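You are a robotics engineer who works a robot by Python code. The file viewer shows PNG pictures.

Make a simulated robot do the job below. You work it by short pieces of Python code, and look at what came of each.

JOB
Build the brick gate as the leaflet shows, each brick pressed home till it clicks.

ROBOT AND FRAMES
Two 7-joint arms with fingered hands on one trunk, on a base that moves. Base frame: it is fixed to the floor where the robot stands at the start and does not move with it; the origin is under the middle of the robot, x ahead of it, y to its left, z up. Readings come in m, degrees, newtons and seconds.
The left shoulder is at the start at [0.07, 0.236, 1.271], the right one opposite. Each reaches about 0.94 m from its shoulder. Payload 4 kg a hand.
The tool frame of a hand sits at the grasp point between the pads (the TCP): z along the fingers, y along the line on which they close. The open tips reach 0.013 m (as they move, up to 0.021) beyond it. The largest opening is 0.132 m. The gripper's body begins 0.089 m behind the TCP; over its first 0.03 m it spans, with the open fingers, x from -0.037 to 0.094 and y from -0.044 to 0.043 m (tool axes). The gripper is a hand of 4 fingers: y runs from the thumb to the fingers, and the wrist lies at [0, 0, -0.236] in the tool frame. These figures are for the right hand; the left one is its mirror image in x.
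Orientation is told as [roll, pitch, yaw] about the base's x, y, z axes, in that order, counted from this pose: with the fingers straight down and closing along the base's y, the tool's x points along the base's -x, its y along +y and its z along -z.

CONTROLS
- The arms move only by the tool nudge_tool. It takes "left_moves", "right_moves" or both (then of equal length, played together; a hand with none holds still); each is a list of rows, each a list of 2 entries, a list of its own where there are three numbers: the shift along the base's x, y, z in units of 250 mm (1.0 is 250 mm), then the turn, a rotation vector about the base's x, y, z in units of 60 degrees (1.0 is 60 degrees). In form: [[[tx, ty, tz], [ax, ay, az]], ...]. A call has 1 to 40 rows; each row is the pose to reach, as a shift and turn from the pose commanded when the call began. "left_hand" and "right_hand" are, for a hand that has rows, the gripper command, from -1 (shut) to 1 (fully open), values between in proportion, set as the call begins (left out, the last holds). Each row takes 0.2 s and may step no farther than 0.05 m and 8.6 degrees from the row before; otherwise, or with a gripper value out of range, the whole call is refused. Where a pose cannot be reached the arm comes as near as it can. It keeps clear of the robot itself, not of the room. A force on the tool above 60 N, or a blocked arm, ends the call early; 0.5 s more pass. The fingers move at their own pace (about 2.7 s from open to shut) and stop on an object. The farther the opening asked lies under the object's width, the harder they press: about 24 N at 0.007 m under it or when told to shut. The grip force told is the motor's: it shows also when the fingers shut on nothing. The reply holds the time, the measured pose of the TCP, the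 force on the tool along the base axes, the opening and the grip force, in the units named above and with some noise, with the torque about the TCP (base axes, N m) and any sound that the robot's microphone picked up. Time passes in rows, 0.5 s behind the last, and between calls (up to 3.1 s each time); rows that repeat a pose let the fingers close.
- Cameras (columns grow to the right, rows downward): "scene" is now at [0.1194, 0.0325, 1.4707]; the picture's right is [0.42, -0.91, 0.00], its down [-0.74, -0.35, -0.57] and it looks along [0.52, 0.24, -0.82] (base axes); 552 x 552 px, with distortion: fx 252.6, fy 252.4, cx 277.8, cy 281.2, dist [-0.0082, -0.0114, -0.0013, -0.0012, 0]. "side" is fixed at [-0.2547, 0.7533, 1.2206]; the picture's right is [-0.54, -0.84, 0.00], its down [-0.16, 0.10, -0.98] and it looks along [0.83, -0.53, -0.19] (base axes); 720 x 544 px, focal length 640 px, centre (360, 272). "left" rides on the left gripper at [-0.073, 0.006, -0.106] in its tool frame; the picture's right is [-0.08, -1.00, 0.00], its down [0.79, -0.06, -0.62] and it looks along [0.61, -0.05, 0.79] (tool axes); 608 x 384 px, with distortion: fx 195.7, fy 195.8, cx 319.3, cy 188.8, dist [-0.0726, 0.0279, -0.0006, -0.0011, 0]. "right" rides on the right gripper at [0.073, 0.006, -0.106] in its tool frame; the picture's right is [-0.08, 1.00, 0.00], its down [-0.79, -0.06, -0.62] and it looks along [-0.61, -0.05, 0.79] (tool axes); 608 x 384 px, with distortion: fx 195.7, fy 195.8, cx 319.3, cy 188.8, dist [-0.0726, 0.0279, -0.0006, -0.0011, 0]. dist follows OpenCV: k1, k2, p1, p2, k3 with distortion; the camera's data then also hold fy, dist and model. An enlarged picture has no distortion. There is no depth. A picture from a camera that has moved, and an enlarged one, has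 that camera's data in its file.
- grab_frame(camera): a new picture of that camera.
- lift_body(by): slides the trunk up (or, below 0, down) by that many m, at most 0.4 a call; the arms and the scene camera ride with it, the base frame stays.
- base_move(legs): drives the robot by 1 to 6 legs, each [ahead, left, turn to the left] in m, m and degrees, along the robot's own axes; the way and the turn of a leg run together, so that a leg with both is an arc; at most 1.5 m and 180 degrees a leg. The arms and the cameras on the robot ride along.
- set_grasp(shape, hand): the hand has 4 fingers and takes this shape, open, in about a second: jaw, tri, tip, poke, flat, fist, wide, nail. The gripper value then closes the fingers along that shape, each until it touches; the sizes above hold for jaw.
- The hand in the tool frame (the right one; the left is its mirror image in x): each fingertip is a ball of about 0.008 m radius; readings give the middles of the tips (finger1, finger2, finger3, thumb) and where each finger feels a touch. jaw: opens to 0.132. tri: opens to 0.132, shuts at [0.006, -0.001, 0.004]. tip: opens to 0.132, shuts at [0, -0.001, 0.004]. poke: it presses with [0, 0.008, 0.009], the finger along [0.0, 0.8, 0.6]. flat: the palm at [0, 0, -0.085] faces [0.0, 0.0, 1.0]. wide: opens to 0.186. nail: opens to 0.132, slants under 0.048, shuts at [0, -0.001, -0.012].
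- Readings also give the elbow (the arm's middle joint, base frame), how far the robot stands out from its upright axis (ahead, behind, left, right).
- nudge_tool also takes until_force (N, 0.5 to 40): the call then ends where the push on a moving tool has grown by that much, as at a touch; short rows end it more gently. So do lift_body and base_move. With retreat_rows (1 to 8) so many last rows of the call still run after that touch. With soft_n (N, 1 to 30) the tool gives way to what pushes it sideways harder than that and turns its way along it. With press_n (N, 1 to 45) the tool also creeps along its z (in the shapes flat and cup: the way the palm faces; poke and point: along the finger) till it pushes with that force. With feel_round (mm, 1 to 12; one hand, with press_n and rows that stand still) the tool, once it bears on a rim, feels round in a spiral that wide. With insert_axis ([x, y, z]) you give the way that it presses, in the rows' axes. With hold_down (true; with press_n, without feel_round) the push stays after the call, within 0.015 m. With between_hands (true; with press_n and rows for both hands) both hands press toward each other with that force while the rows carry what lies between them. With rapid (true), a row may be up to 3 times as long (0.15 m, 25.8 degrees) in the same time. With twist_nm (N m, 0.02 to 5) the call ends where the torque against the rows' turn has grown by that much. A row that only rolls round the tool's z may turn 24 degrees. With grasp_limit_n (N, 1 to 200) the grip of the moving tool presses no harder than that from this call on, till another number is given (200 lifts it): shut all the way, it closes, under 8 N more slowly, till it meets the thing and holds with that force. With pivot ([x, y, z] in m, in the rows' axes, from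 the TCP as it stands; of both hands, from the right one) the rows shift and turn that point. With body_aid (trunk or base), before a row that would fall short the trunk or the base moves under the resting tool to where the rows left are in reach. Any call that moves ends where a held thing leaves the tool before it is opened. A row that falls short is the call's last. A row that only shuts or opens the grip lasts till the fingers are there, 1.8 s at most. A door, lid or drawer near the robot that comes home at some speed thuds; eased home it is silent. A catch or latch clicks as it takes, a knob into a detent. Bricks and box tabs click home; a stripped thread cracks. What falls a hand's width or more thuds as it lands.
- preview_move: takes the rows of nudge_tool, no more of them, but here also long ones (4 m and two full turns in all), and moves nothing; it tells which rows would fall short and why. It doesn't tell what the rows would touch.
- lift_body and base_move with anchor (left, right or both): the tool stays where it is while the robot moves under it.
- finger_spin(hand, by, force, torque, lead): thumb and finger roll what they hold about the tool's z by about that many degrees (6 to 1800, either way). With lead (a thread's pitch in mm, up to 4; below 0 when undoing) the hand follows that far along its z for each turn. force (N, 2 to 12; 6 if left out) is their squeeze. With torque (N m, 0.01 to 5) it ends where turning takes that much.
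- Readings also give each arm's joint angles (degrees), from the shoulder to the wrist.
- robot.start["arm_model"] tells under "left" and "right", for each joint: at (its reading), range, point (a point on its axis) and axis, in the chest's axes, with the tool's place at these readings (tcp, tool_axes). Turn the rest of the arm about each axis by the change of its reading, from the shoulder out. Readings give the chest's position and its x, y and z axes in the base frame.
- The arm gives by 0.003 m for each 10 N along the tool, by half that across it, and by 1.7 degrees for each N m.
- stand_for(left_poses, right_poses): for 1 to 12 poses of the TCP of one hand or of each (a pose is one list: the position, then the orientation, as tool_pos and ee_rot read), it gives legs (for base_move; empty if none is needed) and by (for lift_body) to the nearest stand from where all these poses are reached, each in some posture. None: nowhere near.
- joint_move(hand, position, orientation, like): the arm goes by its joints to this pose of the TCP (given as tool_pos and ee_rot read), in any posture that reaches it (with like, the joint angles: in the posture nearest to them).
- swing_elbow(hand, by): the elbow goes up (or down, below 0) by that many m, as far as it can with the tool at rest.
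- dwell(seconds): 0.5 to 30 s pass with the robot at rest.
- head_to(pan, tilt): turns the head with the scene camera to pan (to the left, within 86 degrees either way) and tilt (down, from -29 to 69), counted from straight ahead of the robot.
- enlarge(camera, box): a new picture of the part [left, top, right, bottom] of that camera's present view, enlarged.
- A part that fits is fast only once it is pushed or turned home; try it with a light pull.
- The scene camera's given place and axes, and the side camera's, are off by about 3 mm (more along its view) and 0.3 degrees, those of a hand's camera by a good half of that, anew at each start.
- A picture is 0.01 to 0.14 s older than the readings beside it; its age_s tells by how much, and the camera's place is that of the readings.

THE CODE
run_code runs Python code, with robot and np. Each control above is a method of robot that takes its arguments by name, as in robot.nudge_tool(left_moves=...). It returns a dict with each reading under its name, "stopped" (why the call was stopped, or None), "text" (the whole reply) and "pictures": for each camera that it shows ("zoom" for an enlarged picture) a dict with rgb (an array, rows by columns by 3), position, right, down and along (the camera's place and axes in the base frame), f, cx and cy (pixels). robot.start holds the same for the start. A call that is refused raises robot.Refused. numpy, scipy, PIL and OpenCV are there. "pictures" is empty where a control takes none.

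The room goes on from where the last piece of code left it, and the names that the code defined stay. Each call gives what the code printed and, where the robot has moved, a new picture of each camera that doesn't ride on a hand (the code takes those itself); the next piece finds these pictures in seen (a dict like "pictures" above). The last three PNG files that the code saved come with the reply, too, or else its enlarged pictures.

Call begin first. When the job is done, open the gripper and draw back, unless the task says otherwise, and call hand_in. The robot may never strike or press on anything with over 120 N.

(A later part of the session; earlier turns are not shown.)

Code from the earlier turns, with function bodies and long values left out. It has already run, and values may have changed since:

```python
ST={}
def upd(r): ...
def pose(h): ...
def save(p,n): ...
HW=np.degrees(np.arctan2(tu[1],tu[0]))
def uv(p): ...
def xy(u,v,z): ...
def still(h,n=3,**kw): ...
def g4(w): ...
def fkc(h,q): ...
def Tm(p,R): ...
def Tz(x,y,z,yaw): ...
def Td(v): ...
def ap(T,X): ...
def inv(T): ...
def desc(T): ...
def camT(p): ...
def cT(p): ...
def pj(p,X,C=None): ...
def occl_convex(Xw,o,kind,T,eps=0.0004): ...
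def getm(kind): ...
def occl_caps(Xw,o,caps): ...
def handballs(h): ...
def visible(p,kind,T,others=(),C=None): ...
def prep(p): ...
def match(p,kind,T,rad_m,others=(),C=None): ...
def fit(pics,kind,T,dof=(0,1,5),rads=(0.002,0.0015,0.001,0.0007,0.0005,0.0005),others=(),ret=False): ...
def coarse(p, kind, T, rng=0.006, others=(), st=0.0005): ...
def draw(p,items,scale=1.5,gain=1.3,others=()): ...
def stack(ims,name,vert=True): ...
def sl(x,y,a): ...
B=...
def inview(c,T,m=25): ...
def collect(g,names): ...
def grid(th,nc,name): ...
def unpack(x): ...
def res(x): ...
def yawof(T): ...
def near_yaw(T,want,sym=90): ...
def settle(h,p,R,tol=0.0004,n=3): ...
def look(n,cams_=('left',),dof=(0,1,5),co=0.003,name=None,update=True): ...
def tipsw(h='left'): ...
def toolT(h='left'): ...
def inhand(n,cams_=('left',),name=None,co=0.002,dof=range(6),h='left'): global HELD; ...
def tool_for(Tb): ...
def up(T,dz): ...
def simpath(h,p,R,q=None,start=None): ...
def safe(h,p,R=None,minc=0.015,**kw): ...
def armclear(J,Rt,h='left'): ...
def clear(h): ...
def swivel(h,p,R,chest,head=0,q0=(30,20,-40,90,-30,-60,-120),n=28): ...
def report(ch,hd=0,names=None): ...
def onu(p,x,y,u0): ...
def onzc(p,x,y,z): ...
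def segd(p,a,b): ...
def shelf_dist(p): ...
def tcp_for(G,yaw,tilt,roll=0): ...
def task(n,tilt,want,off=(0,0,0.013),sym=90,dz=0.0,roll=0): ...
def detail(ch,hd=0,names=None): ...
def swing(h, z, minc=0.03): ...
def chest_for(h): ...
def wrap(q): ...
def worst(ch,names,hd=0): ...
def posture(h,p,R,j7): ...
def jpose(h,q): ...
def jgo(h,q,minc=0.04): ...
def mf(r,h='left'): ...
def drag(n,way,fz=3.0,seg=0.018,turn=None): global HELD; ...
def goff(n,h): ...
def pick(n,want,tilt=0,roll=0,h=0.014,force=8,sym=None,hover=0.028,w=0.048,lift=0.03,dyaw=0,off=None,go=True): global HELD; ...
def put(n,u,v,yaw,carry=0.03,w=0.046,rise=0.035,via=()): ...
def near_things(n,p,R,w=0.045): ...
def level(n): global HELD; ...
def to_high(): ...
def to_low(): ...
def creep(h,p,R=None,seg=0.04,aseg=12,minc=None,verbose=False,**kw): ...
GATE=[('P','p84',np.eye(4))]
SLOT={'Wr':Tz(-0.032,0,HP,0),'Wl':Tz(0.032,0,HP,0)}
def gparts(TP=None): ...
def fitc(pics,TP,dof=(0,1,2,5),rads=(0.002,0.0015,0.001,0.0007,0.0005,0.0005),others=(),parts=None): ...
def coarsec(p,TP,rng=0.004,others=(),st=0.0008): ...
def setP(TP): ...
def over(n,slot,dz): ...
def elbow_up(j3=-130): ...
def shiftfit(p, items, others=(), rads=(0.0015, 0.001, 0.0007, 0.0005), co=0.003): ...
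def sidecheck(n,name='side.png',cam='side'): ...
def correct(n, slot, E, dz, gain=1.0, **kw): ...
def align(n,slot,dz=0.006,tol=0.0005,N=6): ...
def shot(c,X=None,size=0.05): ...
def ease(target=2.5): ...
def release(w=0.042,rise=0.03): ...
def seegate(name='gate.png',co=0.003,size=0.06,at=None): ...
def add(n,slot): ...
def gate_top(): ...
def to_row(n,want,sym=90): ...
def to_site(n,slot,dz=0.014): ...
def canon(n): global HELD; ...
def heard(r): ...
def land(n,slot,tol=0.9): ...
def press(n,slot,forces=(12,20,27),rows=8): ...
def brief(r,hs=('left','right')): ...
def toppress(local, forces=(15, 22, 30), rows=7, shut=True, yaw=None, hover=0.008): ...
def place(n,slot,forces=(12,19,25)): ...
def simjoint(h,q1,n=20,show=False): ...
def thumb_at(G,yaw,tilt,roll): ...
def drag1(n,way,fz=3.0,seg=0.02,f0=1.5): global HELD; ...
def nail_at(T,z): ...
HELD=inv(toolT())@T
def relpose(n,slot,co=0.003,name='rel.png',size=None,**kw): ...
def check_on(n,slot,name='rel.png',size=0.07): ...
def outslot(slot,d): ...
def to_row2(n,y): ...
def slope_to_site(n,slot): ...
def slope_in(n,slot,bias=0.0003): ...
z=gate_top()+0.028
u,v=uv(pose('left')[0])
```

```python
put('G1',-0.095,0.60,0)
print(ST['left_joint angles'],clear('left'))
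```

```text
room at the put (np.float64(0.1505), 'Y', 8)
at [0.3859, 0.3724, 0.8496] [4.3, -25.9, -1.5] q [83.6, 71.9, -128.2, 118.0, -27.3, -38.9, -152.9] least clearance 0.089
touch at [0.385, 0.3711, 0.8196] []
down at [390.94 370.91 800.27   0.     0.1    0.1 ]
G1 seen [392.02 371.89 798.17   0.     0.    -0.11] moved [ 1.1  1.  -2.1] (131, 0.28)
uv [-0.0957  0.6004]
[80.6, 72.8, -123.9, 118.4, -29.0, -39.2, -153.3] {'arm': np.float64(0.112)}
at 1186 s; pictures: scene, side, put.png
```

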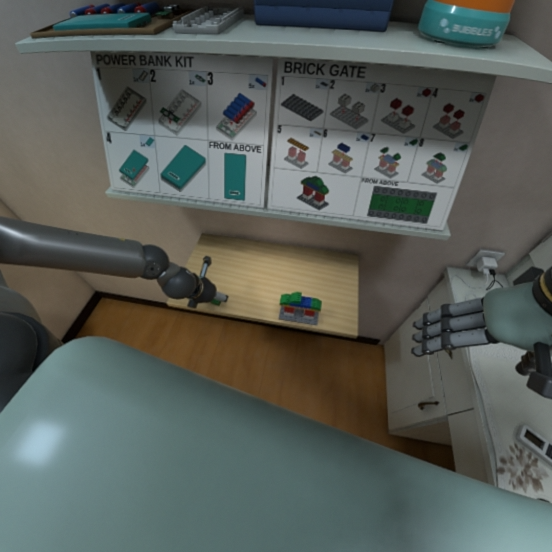

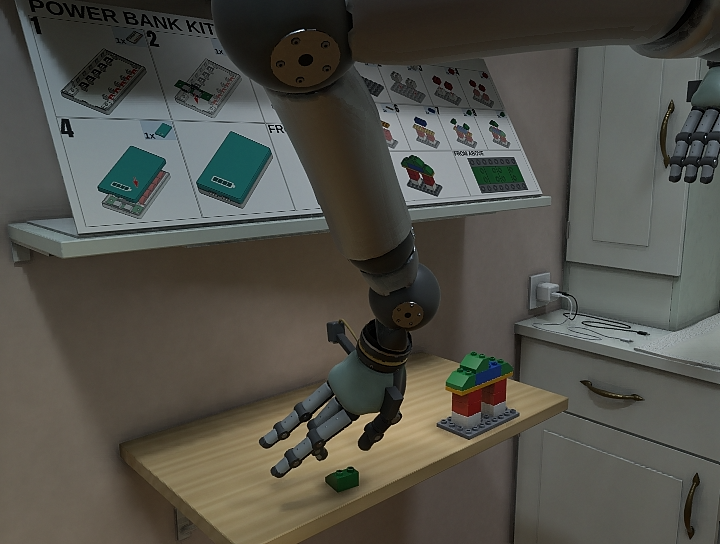

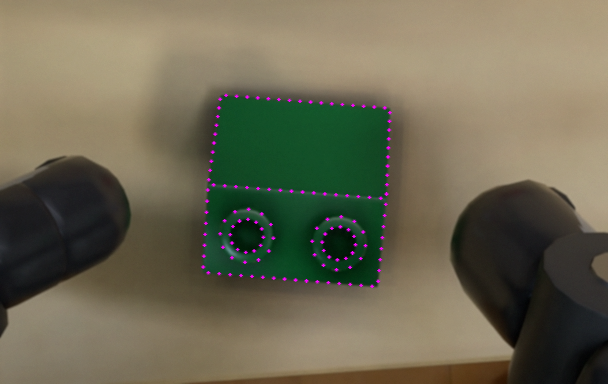

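```python
creep('left',*tcp_for(xy(-0.105,0.60,0.87),20,8,0),seg=0.05)
creep('left',*tcp_for(xy(-0.105,0.60,0.87),95,0),seg=0.05)
creep('left',*tcp_for(xy(-0.102,0.60,0.865),180,0),seg=0.05)
print(ST['left_joint angles'],clear('left'))
T,ps=look('G1',dof=(0,1,2,5),co=0.005,name='look.png')
```

```text
at [0.3821, 0.3714, 0.8742] [-0.2, -8.2, 20.1] q [86.0, 65.7, -116.2, 111.0, -58.2, -19.1, -118.2] least clearance 0.08
at [0.3819, 0.3699, 0.8741] [0.0, 0.1, 95.1] q [80.8, 63.3, -107.2, 103.6, -66.0, -9.9, -46.1] least clearance 0.05
at [0.3852, 0.3677, 0.8695] [-0.1, -0.2, -179.9] q [75.2, 63.1, -99.5, 102.3, -69.0, -11.4, 37.8] least clearance 0.044
[75.2, 63.1, -99.5, 102.3, -69.0, -11.4, 37.8] {'arm': np.float64(0.044)}
G1 seen [391.85 372.08 798.23   0.     0.    -0.07] moved [-0.2  0.2  0.1] (166, 0.28)
at 1202 s; pictures: scene, side, look.png
```

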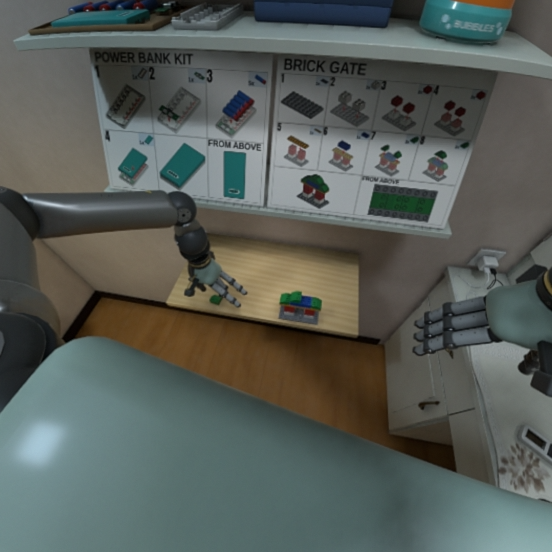

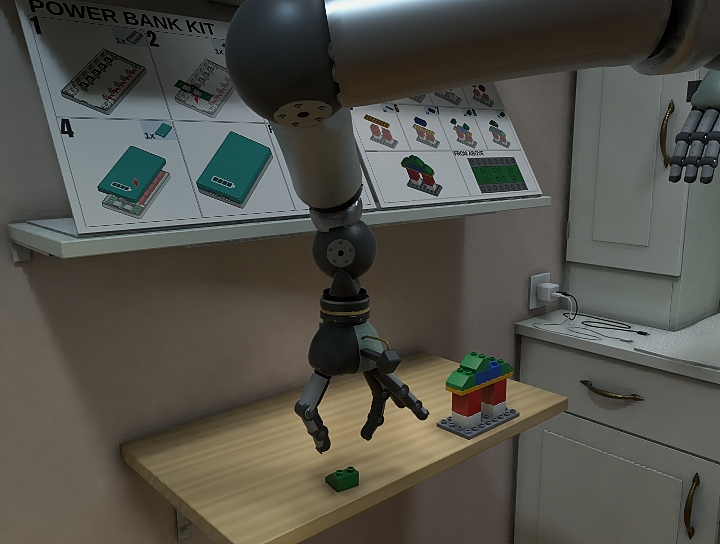

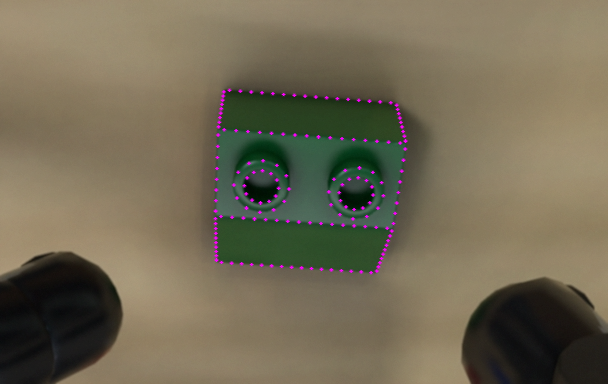

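```python
pick('G1',180,tilt=0,roll=0,off=[-0.004,0,0.0145],w=0.046,force=24)
print(desc(toolT()@HELD), ST['left_joint angles'],clear('left'))
```

```text
room at the grasp (np.float64(0.1056), 'P', 1)
at [0.3885, 0.3719, 0.8428] [0.0, -0.2, 180.0] q [73.3, 61.4, -101.7, 98.6, -64.9, -11.7, 35.4] least clearance 0.031
G1 seen [394.39 371.44 798.1    0.     0.    -0.06] moved [ 2.5 -0.6 -0.1] (165, 0.33)
G1 seen [392.05 370.44 798.83   0.     0.    -0.12] moved [-2.3 -1.   0.7] (165, 0.33)
G1 seen [391.69 370.95 798.99   0.     0.    -0.18] moved [-0.4  0.5  0.2] (160, 0.43)
G1 seen [391.21 372.2  799.51   0.     0.    -0.12] moved [-0.5  1.2  0.5] (159, 0.38)
tips [[-27.7, -103.7, 30.5], [-4.4, -33.3, 13.3], [18.1, -104.0, 30.1], [-4.4, 31.5, 15.7]]
left pos [0.3859, 0.371, 0.8186] rot [-0.2, 0.0, 179.9] F [0.0, 0.0, -0.5] T [0.01, 0.0, 0.01] w 0.0282 gf 23.9 elbow [0.1884, 0.5204, 1.2692]
t 1210.2 stopped None ['left_mean force: [0.01, -0.1, 0.24]', 'left_touch: [-, [0.0001, 0.0164, 0.0042], -, [0.0009, -0.0158, 0.0024]]', 'right_mean force: [0.05, -0.09, -0.09]', "left joints allow a turn about the tool's z of: [220.0, -140.0]"]
G1 world [392.01 371.51 830.01   0.41   0.12  -0.12] in hand [  -5.62   -0.15  -17.34    0.05    0.12 -179.9 ] (146, 0.35)
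[391.92 370.6  830.46   0.25   0.12  -0.  ] [72.9, 61.9, -100.5, 99.6, -65.9, -12.3, 35.7] {'arm': np.float64(0.035)}
at 1212 s; pictures: scene, side, hand.png
```

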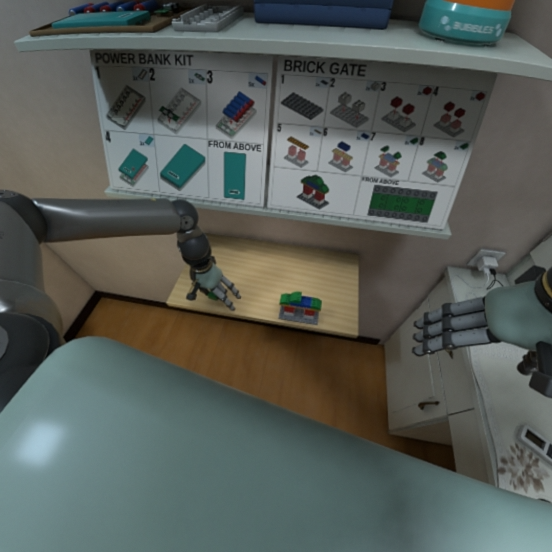

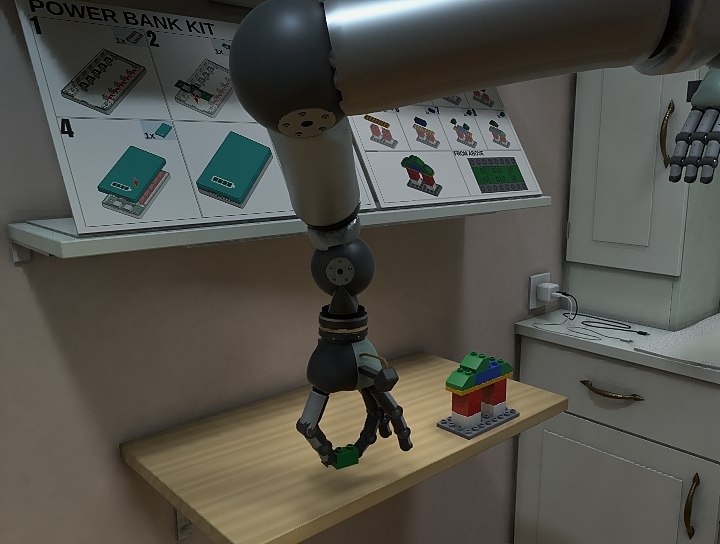

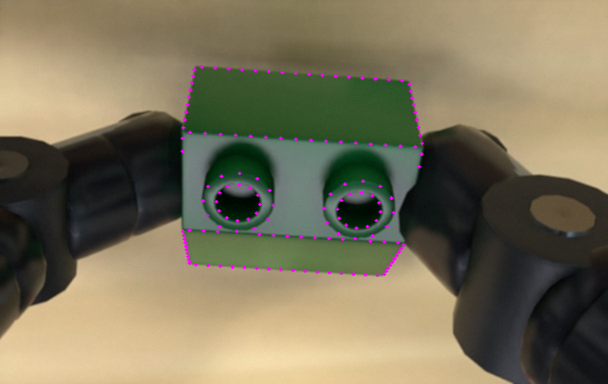

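```python
E=slope_to_site('G1','Gr2')
print(desc(E),ST['left_joint angles'],clear('left'))
```

```text
at [0.3823, 0.3707, 0.8606] [0.4, 0.3, 179.8] q [73.8, 63.5, -99.7, 102.0, -67.2, -11.9, 36.5] least clearance 0.043
at [0.4074, 0.2483, 0.9427] [-0.1, 0.0, 99.7] q [92.6, 47.8, -109.7, 109.8, -72.5, -4.5, -19.3] least clearance 0.046
at [0.4403, 0.0805, 0.9426] [-0.3, 0.0, 99.2] q [95.5, 19.9, -112.5, 97.1, -68.8, 2.2, -4.1] least clearance 0.044
elbow up: clearance 0.044 -> 0.044 least 0.044
  q [107.0, 13.2, -130.4, 99.6, -51.7, 10.3, 3.2] {'arm': np.float64(0.044)} None False
brick from its place [-0.84 -1.05 34.99  0.46 -0.01 -0.42] hand [ -5.85  -0.15 -17.61   0.19  -0.02 179.88] (147, 0.18) plate [440.92  93.45 799.72  99.48] (386, 0.25)
side view: gate shift [1.18 0.63]  brick against gate (right, down) [-0.31 -0.47]
[-0.84 -1.05 34.99  0.46 -0.01 -0.42] [107.0, 13.3, -130.4, 99.6, -51.7, 10.3, 3.2] {'arm': np.float64(0.044)}
at 1225 s; pictures: scene, side, rel.png, side.png
```

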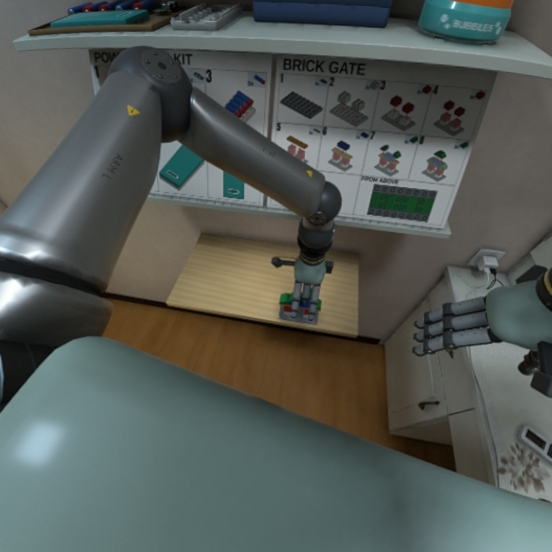

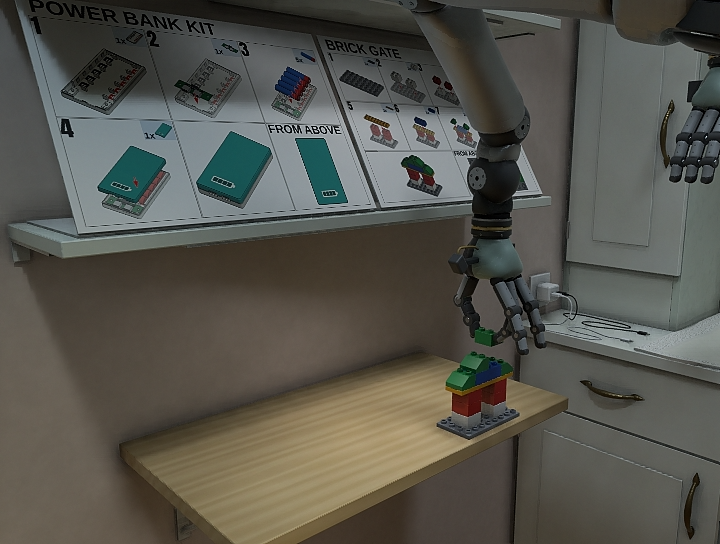

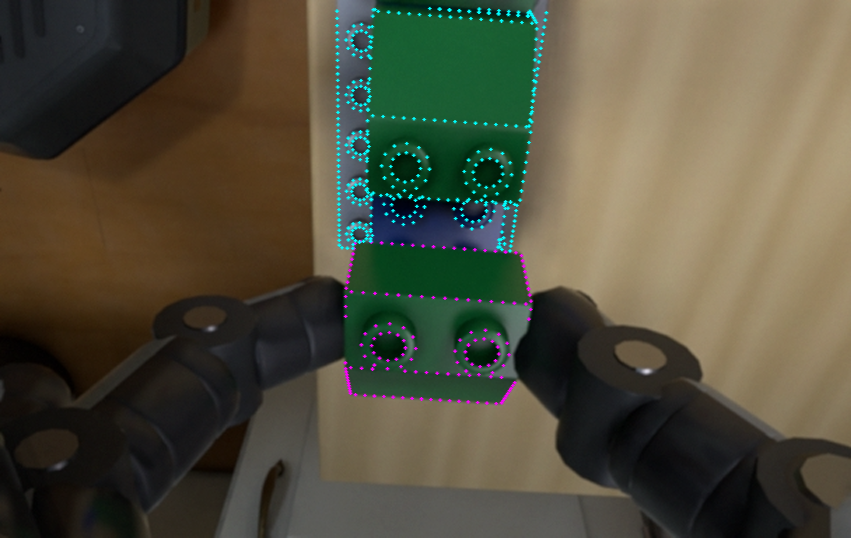

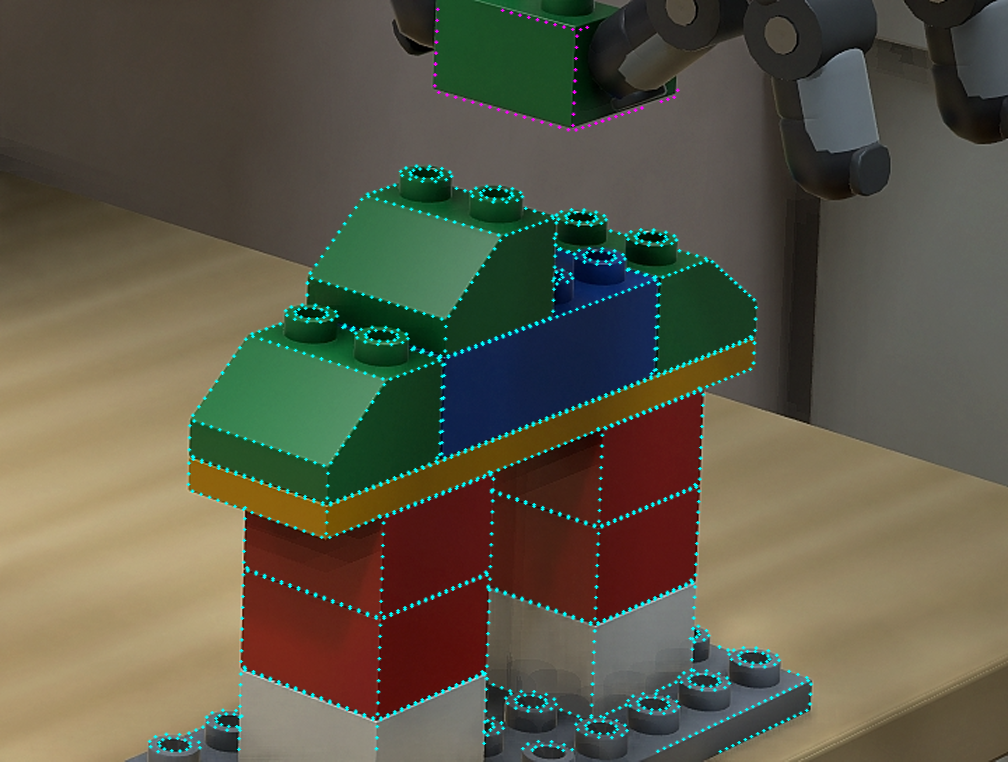

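```python
E=slope_in('G1','Gr2',0.0003)
print(desc(E)); s=sidecheck('G1'); print(clear('left'))
```

```text
brick from its place [-0.38 -1.06 35.07  0.46  0.01 -0.4 ] hand [ -5.83  -0.15 -17.57   0.2   -0.01 179.9 ] (148, 0.19) plate [440.93  93.42 799.68  99.49] (369, 0.25)
brick from its place [ 0.58  0.04 25.64 -0.02 -0.1  -0.  ] hand [ -5.79  -0.17 -17.58   0.28   0.05 179.9 ] (141, 0.19) plate [439.82  92.64 799.08  99.6 ] (345, 0.31)
brick from its place [ 1.58 -0.43  7.32 -0.15 -0.39  0.21] hand [  -6.08   -0.14  -17.75    0.05   -0.29 -179.99] (124, 0.21) plate [439.84  92.79 798.85  99.45] (384, 0.3)
brick from its place [ 0.97  0.13  5.79 -0.35  0.02  0.24] hand [ -6.13  -0.13 -17.72   0.09  -0.48 179.95] (118, 0.25) plate [440.67  93.49 799.17  99.53] (400, 0.31)
brick from its place [-0.02 -0.26  6.05  0.19 -0.13 -0.31] hand [ -6.13  -0.12 -17.57   0.1   -0.74 179.96] (129, 0.29) plate [440.34  92.68 799.57  99.39] (411, 0.28)
touch at [0.4426, 0.0825, 0.9089] []
brick from its place [-0.12 -0.02  3.    1.95 -0.2  -0.07] hand [ -5.77   0.18 -17.12   1.83  -0.79 179.99] (121, 0.24) plate [440.38  93.74 799.71  99.26] (412, 0.32)
[-0.12 -0.02  3.    1.95 -0.2  -0.07]
side view: gate shift [1.05 0.53]  brick against gate (right, down) [-0.16 -0.38]
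{'arm': np.float64(0.041)}
at 1232 s; pictures: scene, side, rel.png, side.png
```

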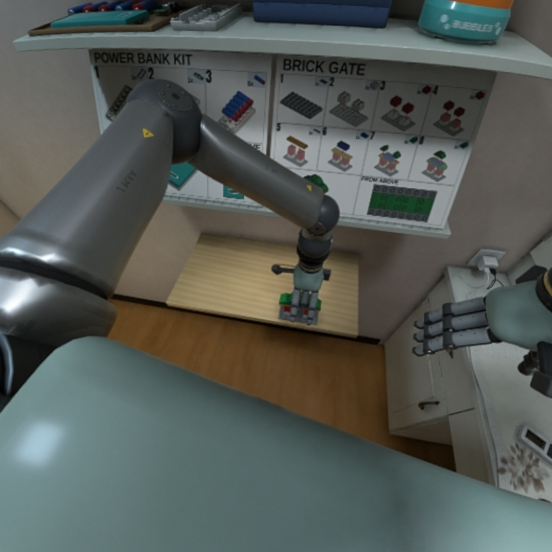

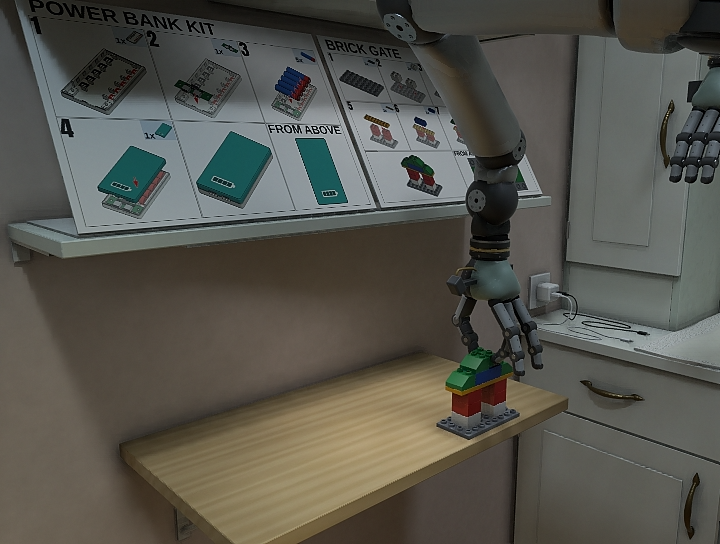

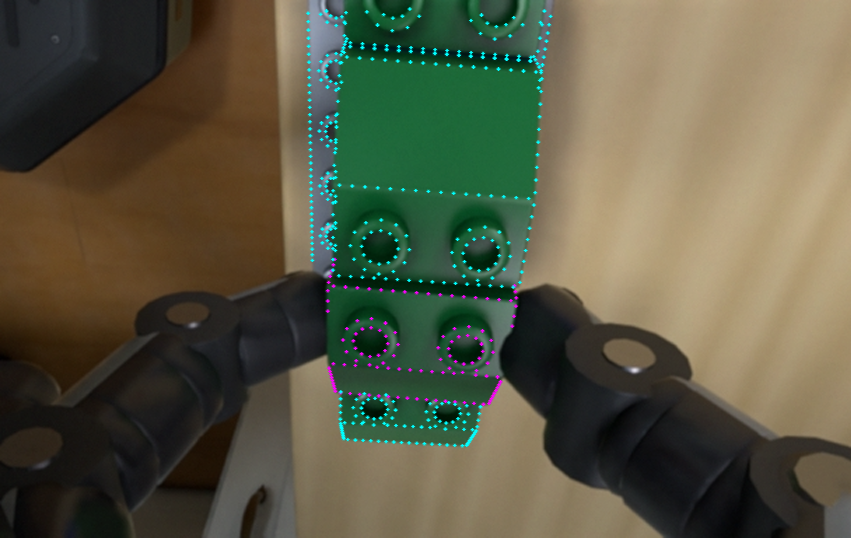

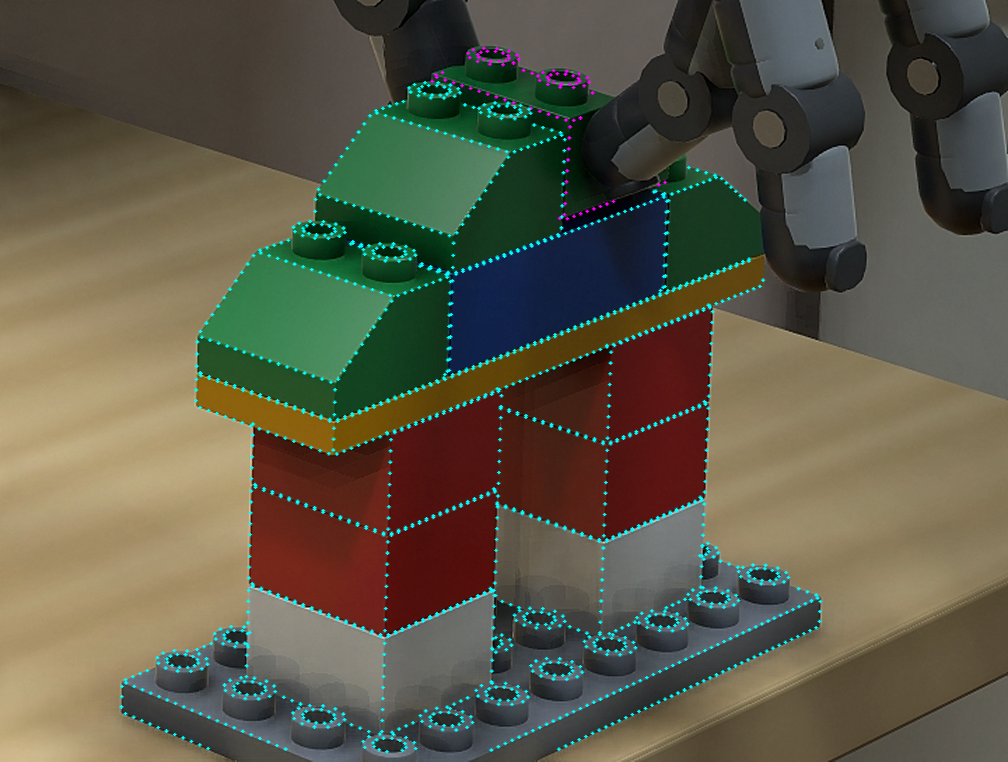

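```python
ok=press('G1','Gr2',forces=(10,16,22))
print(ok)
s=sidecheck('G1')
```

```text
press 10 [0.4, 1.2, 8.9] [-0.02, 0.02, 0.03] 0.0286 [] ['left_touch: [-, [0.0, 0.0154, 0.0054], -, [-0.0005, -0.0149, 0.0024]]']
brick from its place [ 0.1   0.02  1.8   2.32 -1.39 -0.04] hand [  -5.81    0.4   -16.08    2.16   -1.87 -179.99] (127, 0.25) plate [440.51  93.28 800.09  99.32] (420, 0.32)
press 16 [-0.5, 0.8, 16.8] [-0.01, 0.11, 0.02] 0.0291 [] ['left_touch: [-, [0.0, 0.016, 0.0044], -, [-0.0004, -0.0151, 0.0021]]']
brick from its place [0.24 0.07 0.04 1.03 0.   0.17] hand [  -5.71    0.54  -15.74    0.9    -0.48 -179.75] (125, 0.3) plate [440.92  93.66 799.18  99.26] (403, 0.32)
press 22 [-2.0, 2.4, 22.0] [-0.03, 0.09, 0.0] 0.0301 ['heard: click'] ['left_touch: [-, [0.0001, 0.0152, 0.0037], -, [-0.0001, -0.015, 0.002]]']
brick from its place [ 0.57  0.02 -0.58 -0.19 -0.2   0.05] hand [  -5.92    0.64  -15.39   -0.28   -0.57 -179.88] (133, 0.28) plate [439.46  92.43 799.8   99.28] (420, 0.3)
True
side view: gate shift [-0.54  0.62]  brick against gate (right, down) [-0.19 -0.58]
at 1237 s; pictures: scene, side, rel.png, side.png
```

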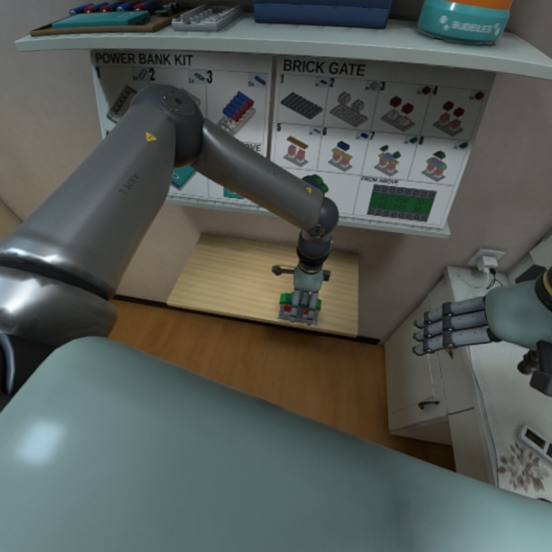

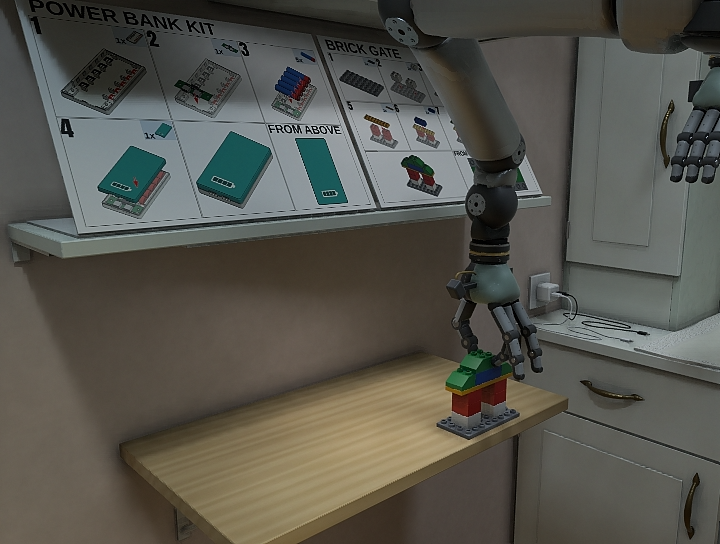

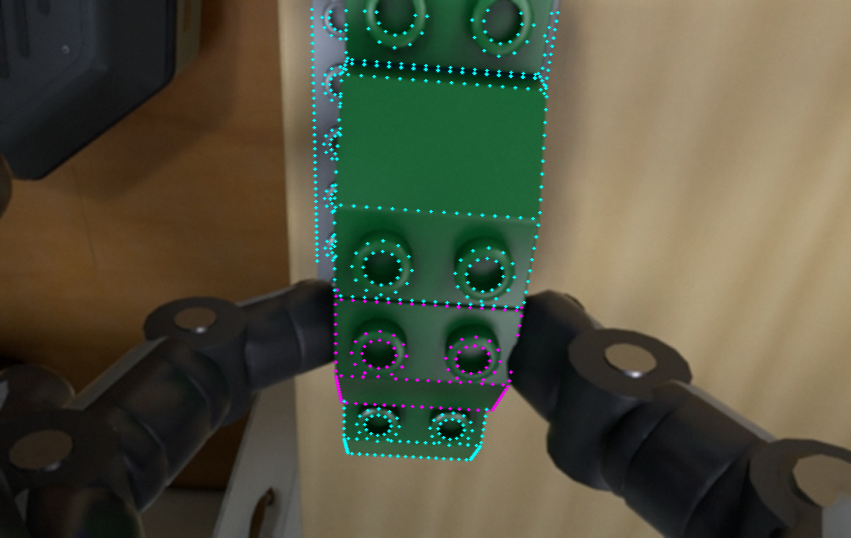

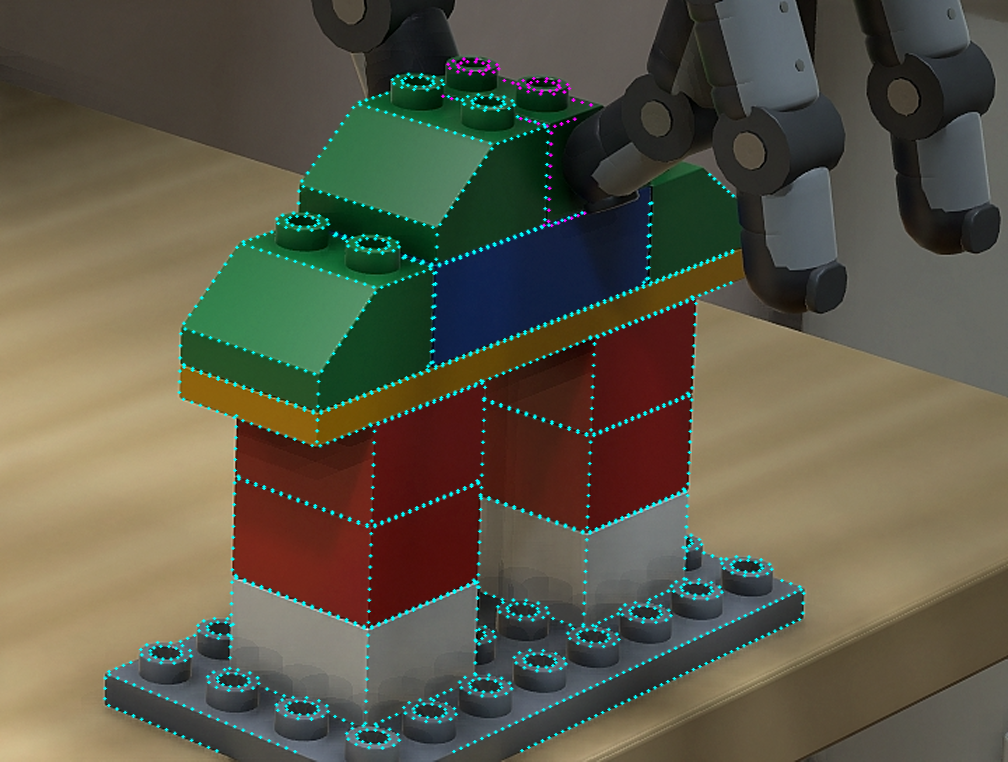

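```python
release(); add('G1','Gr2'); seegate()
save(shot('side',ap(B['P'][1],[0,0,0.055]),0.075),'side.png')
```

```text
eased to 5.07
open 0.0412 [-0.13  0.08 -0.2 ]
gate [440.47  93.31 799.73  99.25] [-0.0907  0.3177] (623, 0.29)
at 1248 s; pictures: scene, side, gate.png, side.png
```

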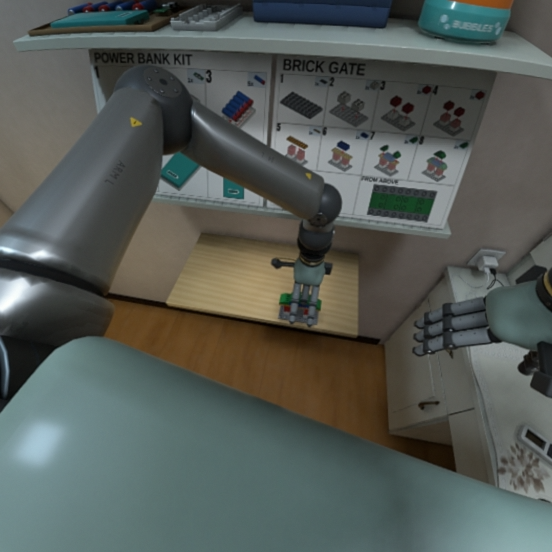

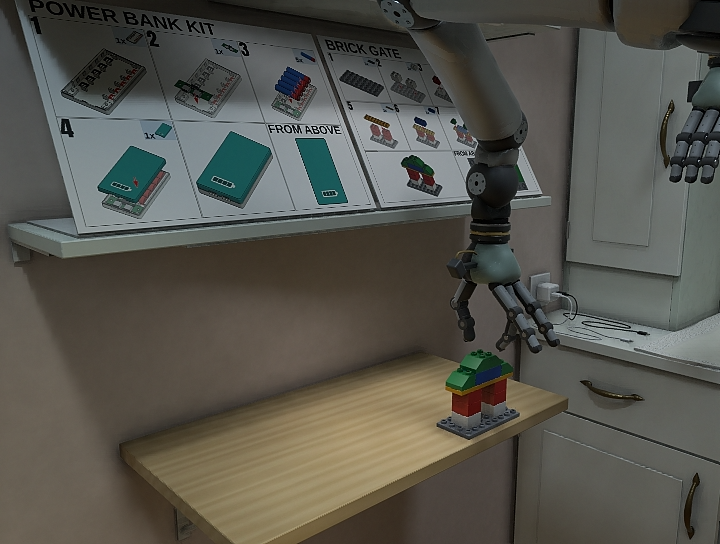

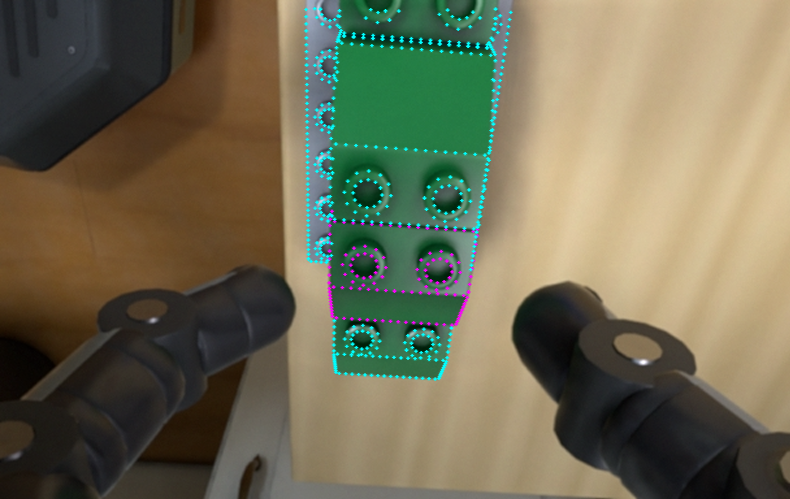

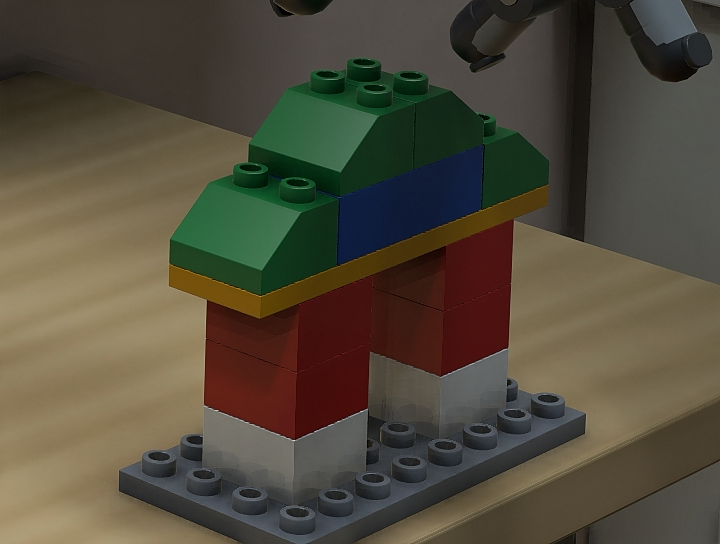

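```python
u,v=uv(pose('left')[0])
creep('left',*tcp_for(xy(-0.105,v,0.975),HW+90,0))
creep('left',*tcp_for(xy(-0.13,0.52,0.975),HW+90,0),seg=0.06)
print(ST['left_joint angles'],clear('left'))
from PIL import Image
p=robot.enlarge(camera='scene',box=[270,55,480,240])['pictures']['zoom']; Image.fromarray(p['rgb']).save('leaf.png')
st=robot.start['pictures']
print(st.keys())
Image.fromarray(st['side']['rgb']).save('start_side.png');Image.fromarray(st['scene']['rgb']).save('start_scene.png')
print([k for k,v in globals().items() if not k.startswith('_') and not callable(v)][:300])
```

```text
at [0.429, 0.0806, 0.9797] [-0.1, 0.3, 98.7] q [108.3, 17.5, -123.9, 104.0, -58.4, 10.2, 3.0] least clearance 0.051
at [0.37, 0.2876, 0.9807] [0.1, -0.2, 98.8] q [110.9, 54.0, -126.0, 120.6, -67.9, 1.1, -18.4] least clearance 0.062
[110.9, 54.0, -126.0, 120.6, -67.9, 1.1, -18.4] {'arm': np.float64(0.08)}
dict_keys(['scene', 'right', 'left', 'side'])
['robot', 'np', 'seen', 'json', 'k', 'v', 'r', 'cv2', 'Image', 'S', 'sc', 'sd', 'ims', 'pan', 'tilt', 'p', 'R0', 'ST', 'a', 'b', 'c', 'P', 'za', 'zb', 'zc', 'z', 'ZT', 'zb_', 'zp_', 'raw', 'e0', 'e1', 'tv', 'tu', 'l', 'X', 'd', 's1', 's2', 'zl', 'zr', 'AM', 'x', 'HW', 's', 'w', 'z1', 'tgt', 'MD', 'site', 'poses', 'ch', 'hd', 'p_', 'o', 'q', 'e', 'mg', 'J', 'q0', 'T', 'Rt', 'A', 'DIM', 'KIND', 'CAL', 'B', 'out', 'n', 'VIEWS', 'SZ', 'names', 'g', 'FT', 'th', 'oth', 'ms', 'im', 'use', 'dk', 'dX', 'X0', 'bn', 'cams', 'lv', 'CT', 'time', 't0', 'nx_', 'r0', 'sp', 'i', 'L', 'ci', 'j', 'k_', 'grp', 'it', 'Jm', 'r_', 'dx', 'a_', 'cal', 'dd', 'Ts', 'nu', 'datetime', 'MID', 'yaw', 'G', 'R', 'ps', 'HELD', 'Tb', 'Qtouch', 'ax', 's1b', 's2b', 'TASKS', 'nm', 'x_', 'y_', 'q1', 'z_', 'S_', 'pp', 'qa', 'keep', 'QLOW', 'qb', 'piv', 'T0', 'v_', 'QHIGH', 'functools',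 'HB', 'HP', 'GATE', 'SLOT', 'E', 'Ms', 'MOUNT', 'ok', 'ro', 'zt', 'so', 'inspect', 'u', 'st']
at 1254 s; pictures: scene, side, leaf.png, start_side.png, start_scene.png
```

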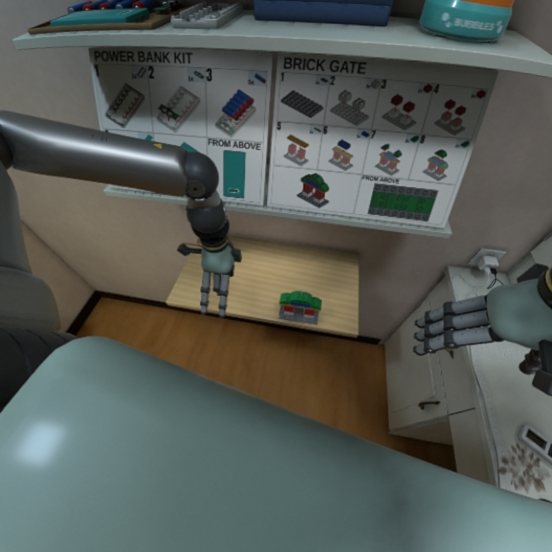

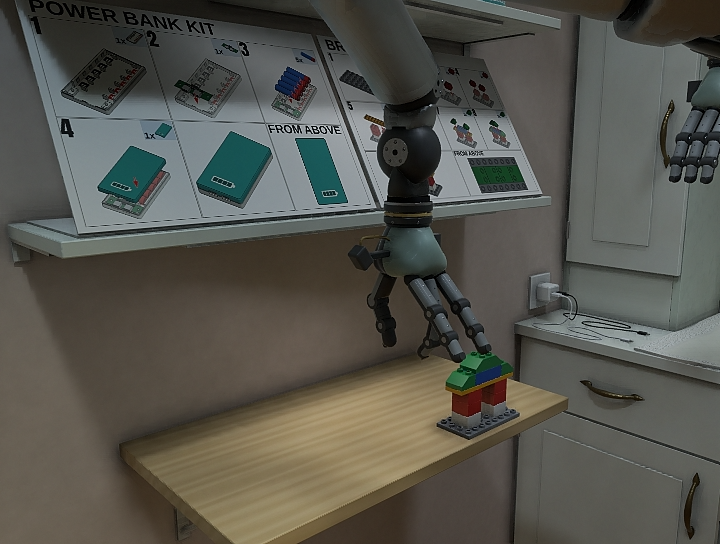

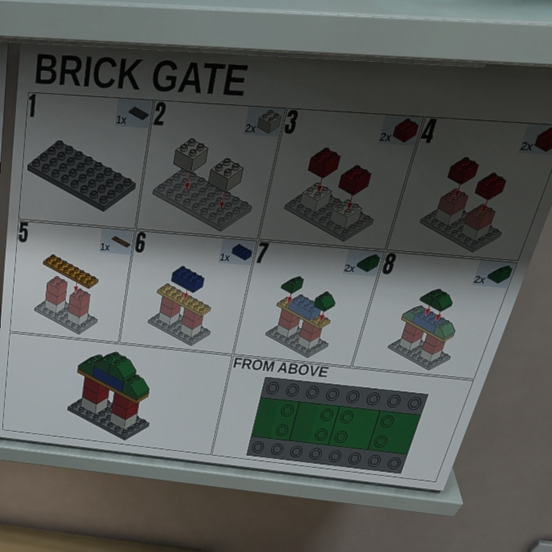

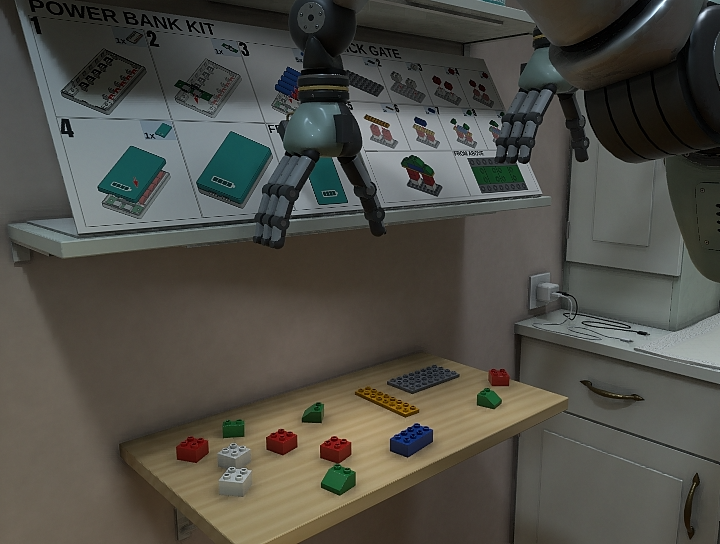

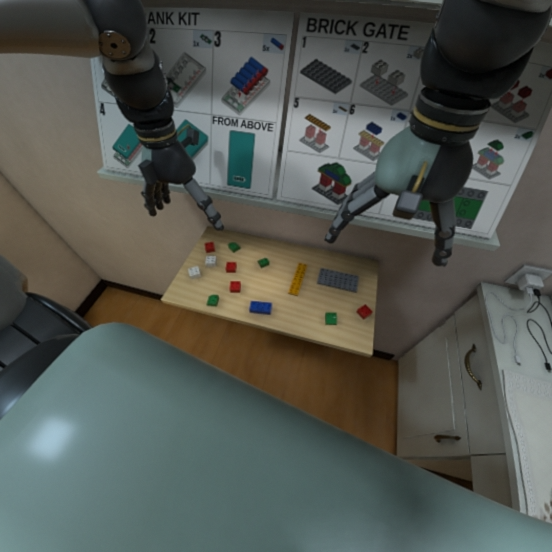

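```python
creep('left',*tcp_for(xy(-0.19,0.60,1.02),HW+90,0),seg=0.05)
r=still('left',8,grip=1,quiet=True)
print(ST['left_joint angles'],clear('left'),r['left_gripper_width'],r['left_force'],r['stopped'])
r=upd(robot.dwell(seconds=3))
X=ap(B['P'][1],[0,0,0.055])
save(shot('side',X,0.085),'side.png'); save(shot('scene',X,0.085),'front.png')
p=robot.enlarge(camera='scene',box=[285,160,445,230])['pictures']['zoom']; Image.fromarray(p['rgb']).save('leaf.png')
```

```text
at [0.2972, 0.3575, 1.0215] [0.0, 0.0, 98.8] q [122.3, 74.8, -127.7, 132.8, -79.9, 1.5, -25.8] least clearance 0.101
[122.3, 74.8, -127.7, 132.8, -79.9, 1.5, -25.8] {'arm': np.float64(0.14)} 0.132 [0.4, -0.2, 0.6] None
at 1264 s; pictures: scene, side, side.png, front.png, leaf.png
```

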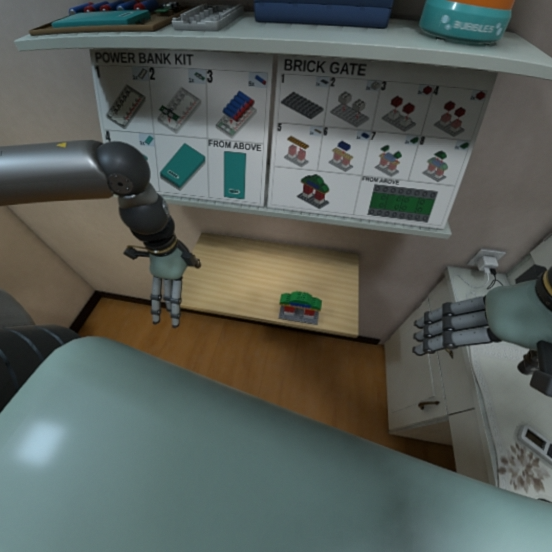

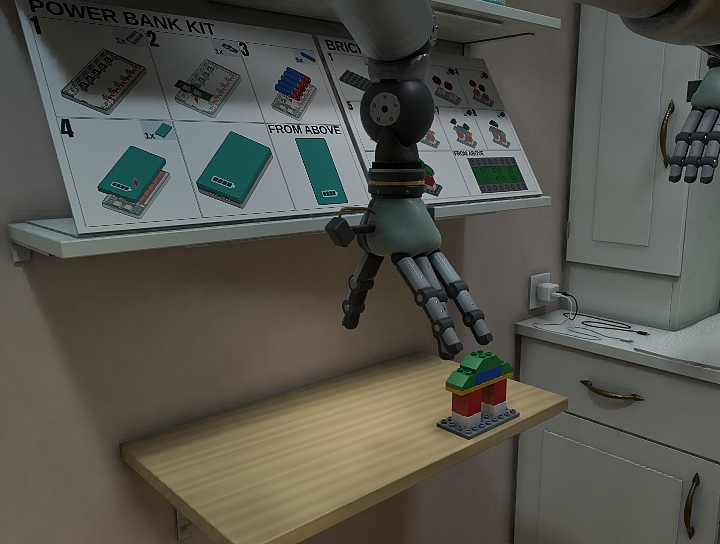

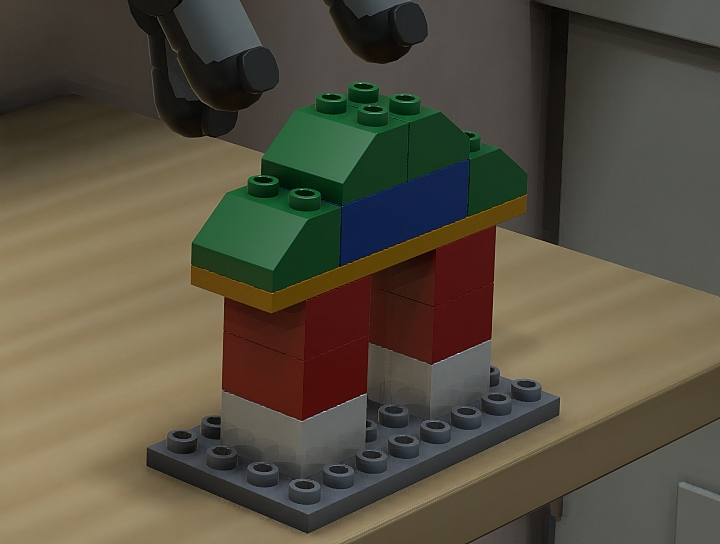

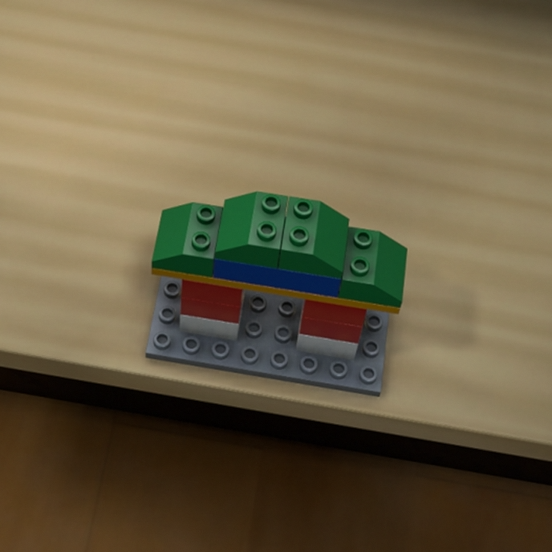

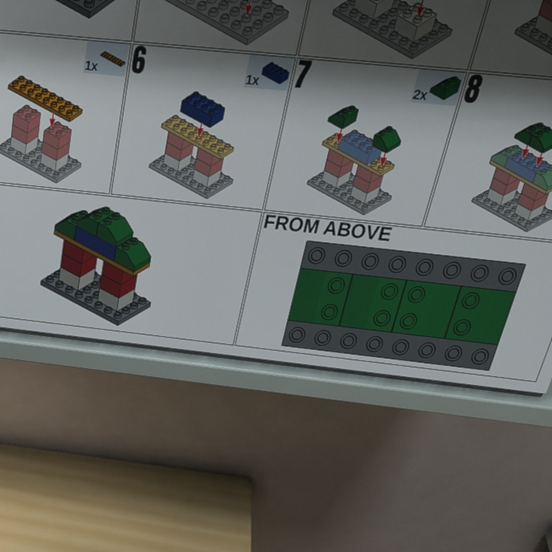

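Request:
hand_in()

```text
Handed in.
```

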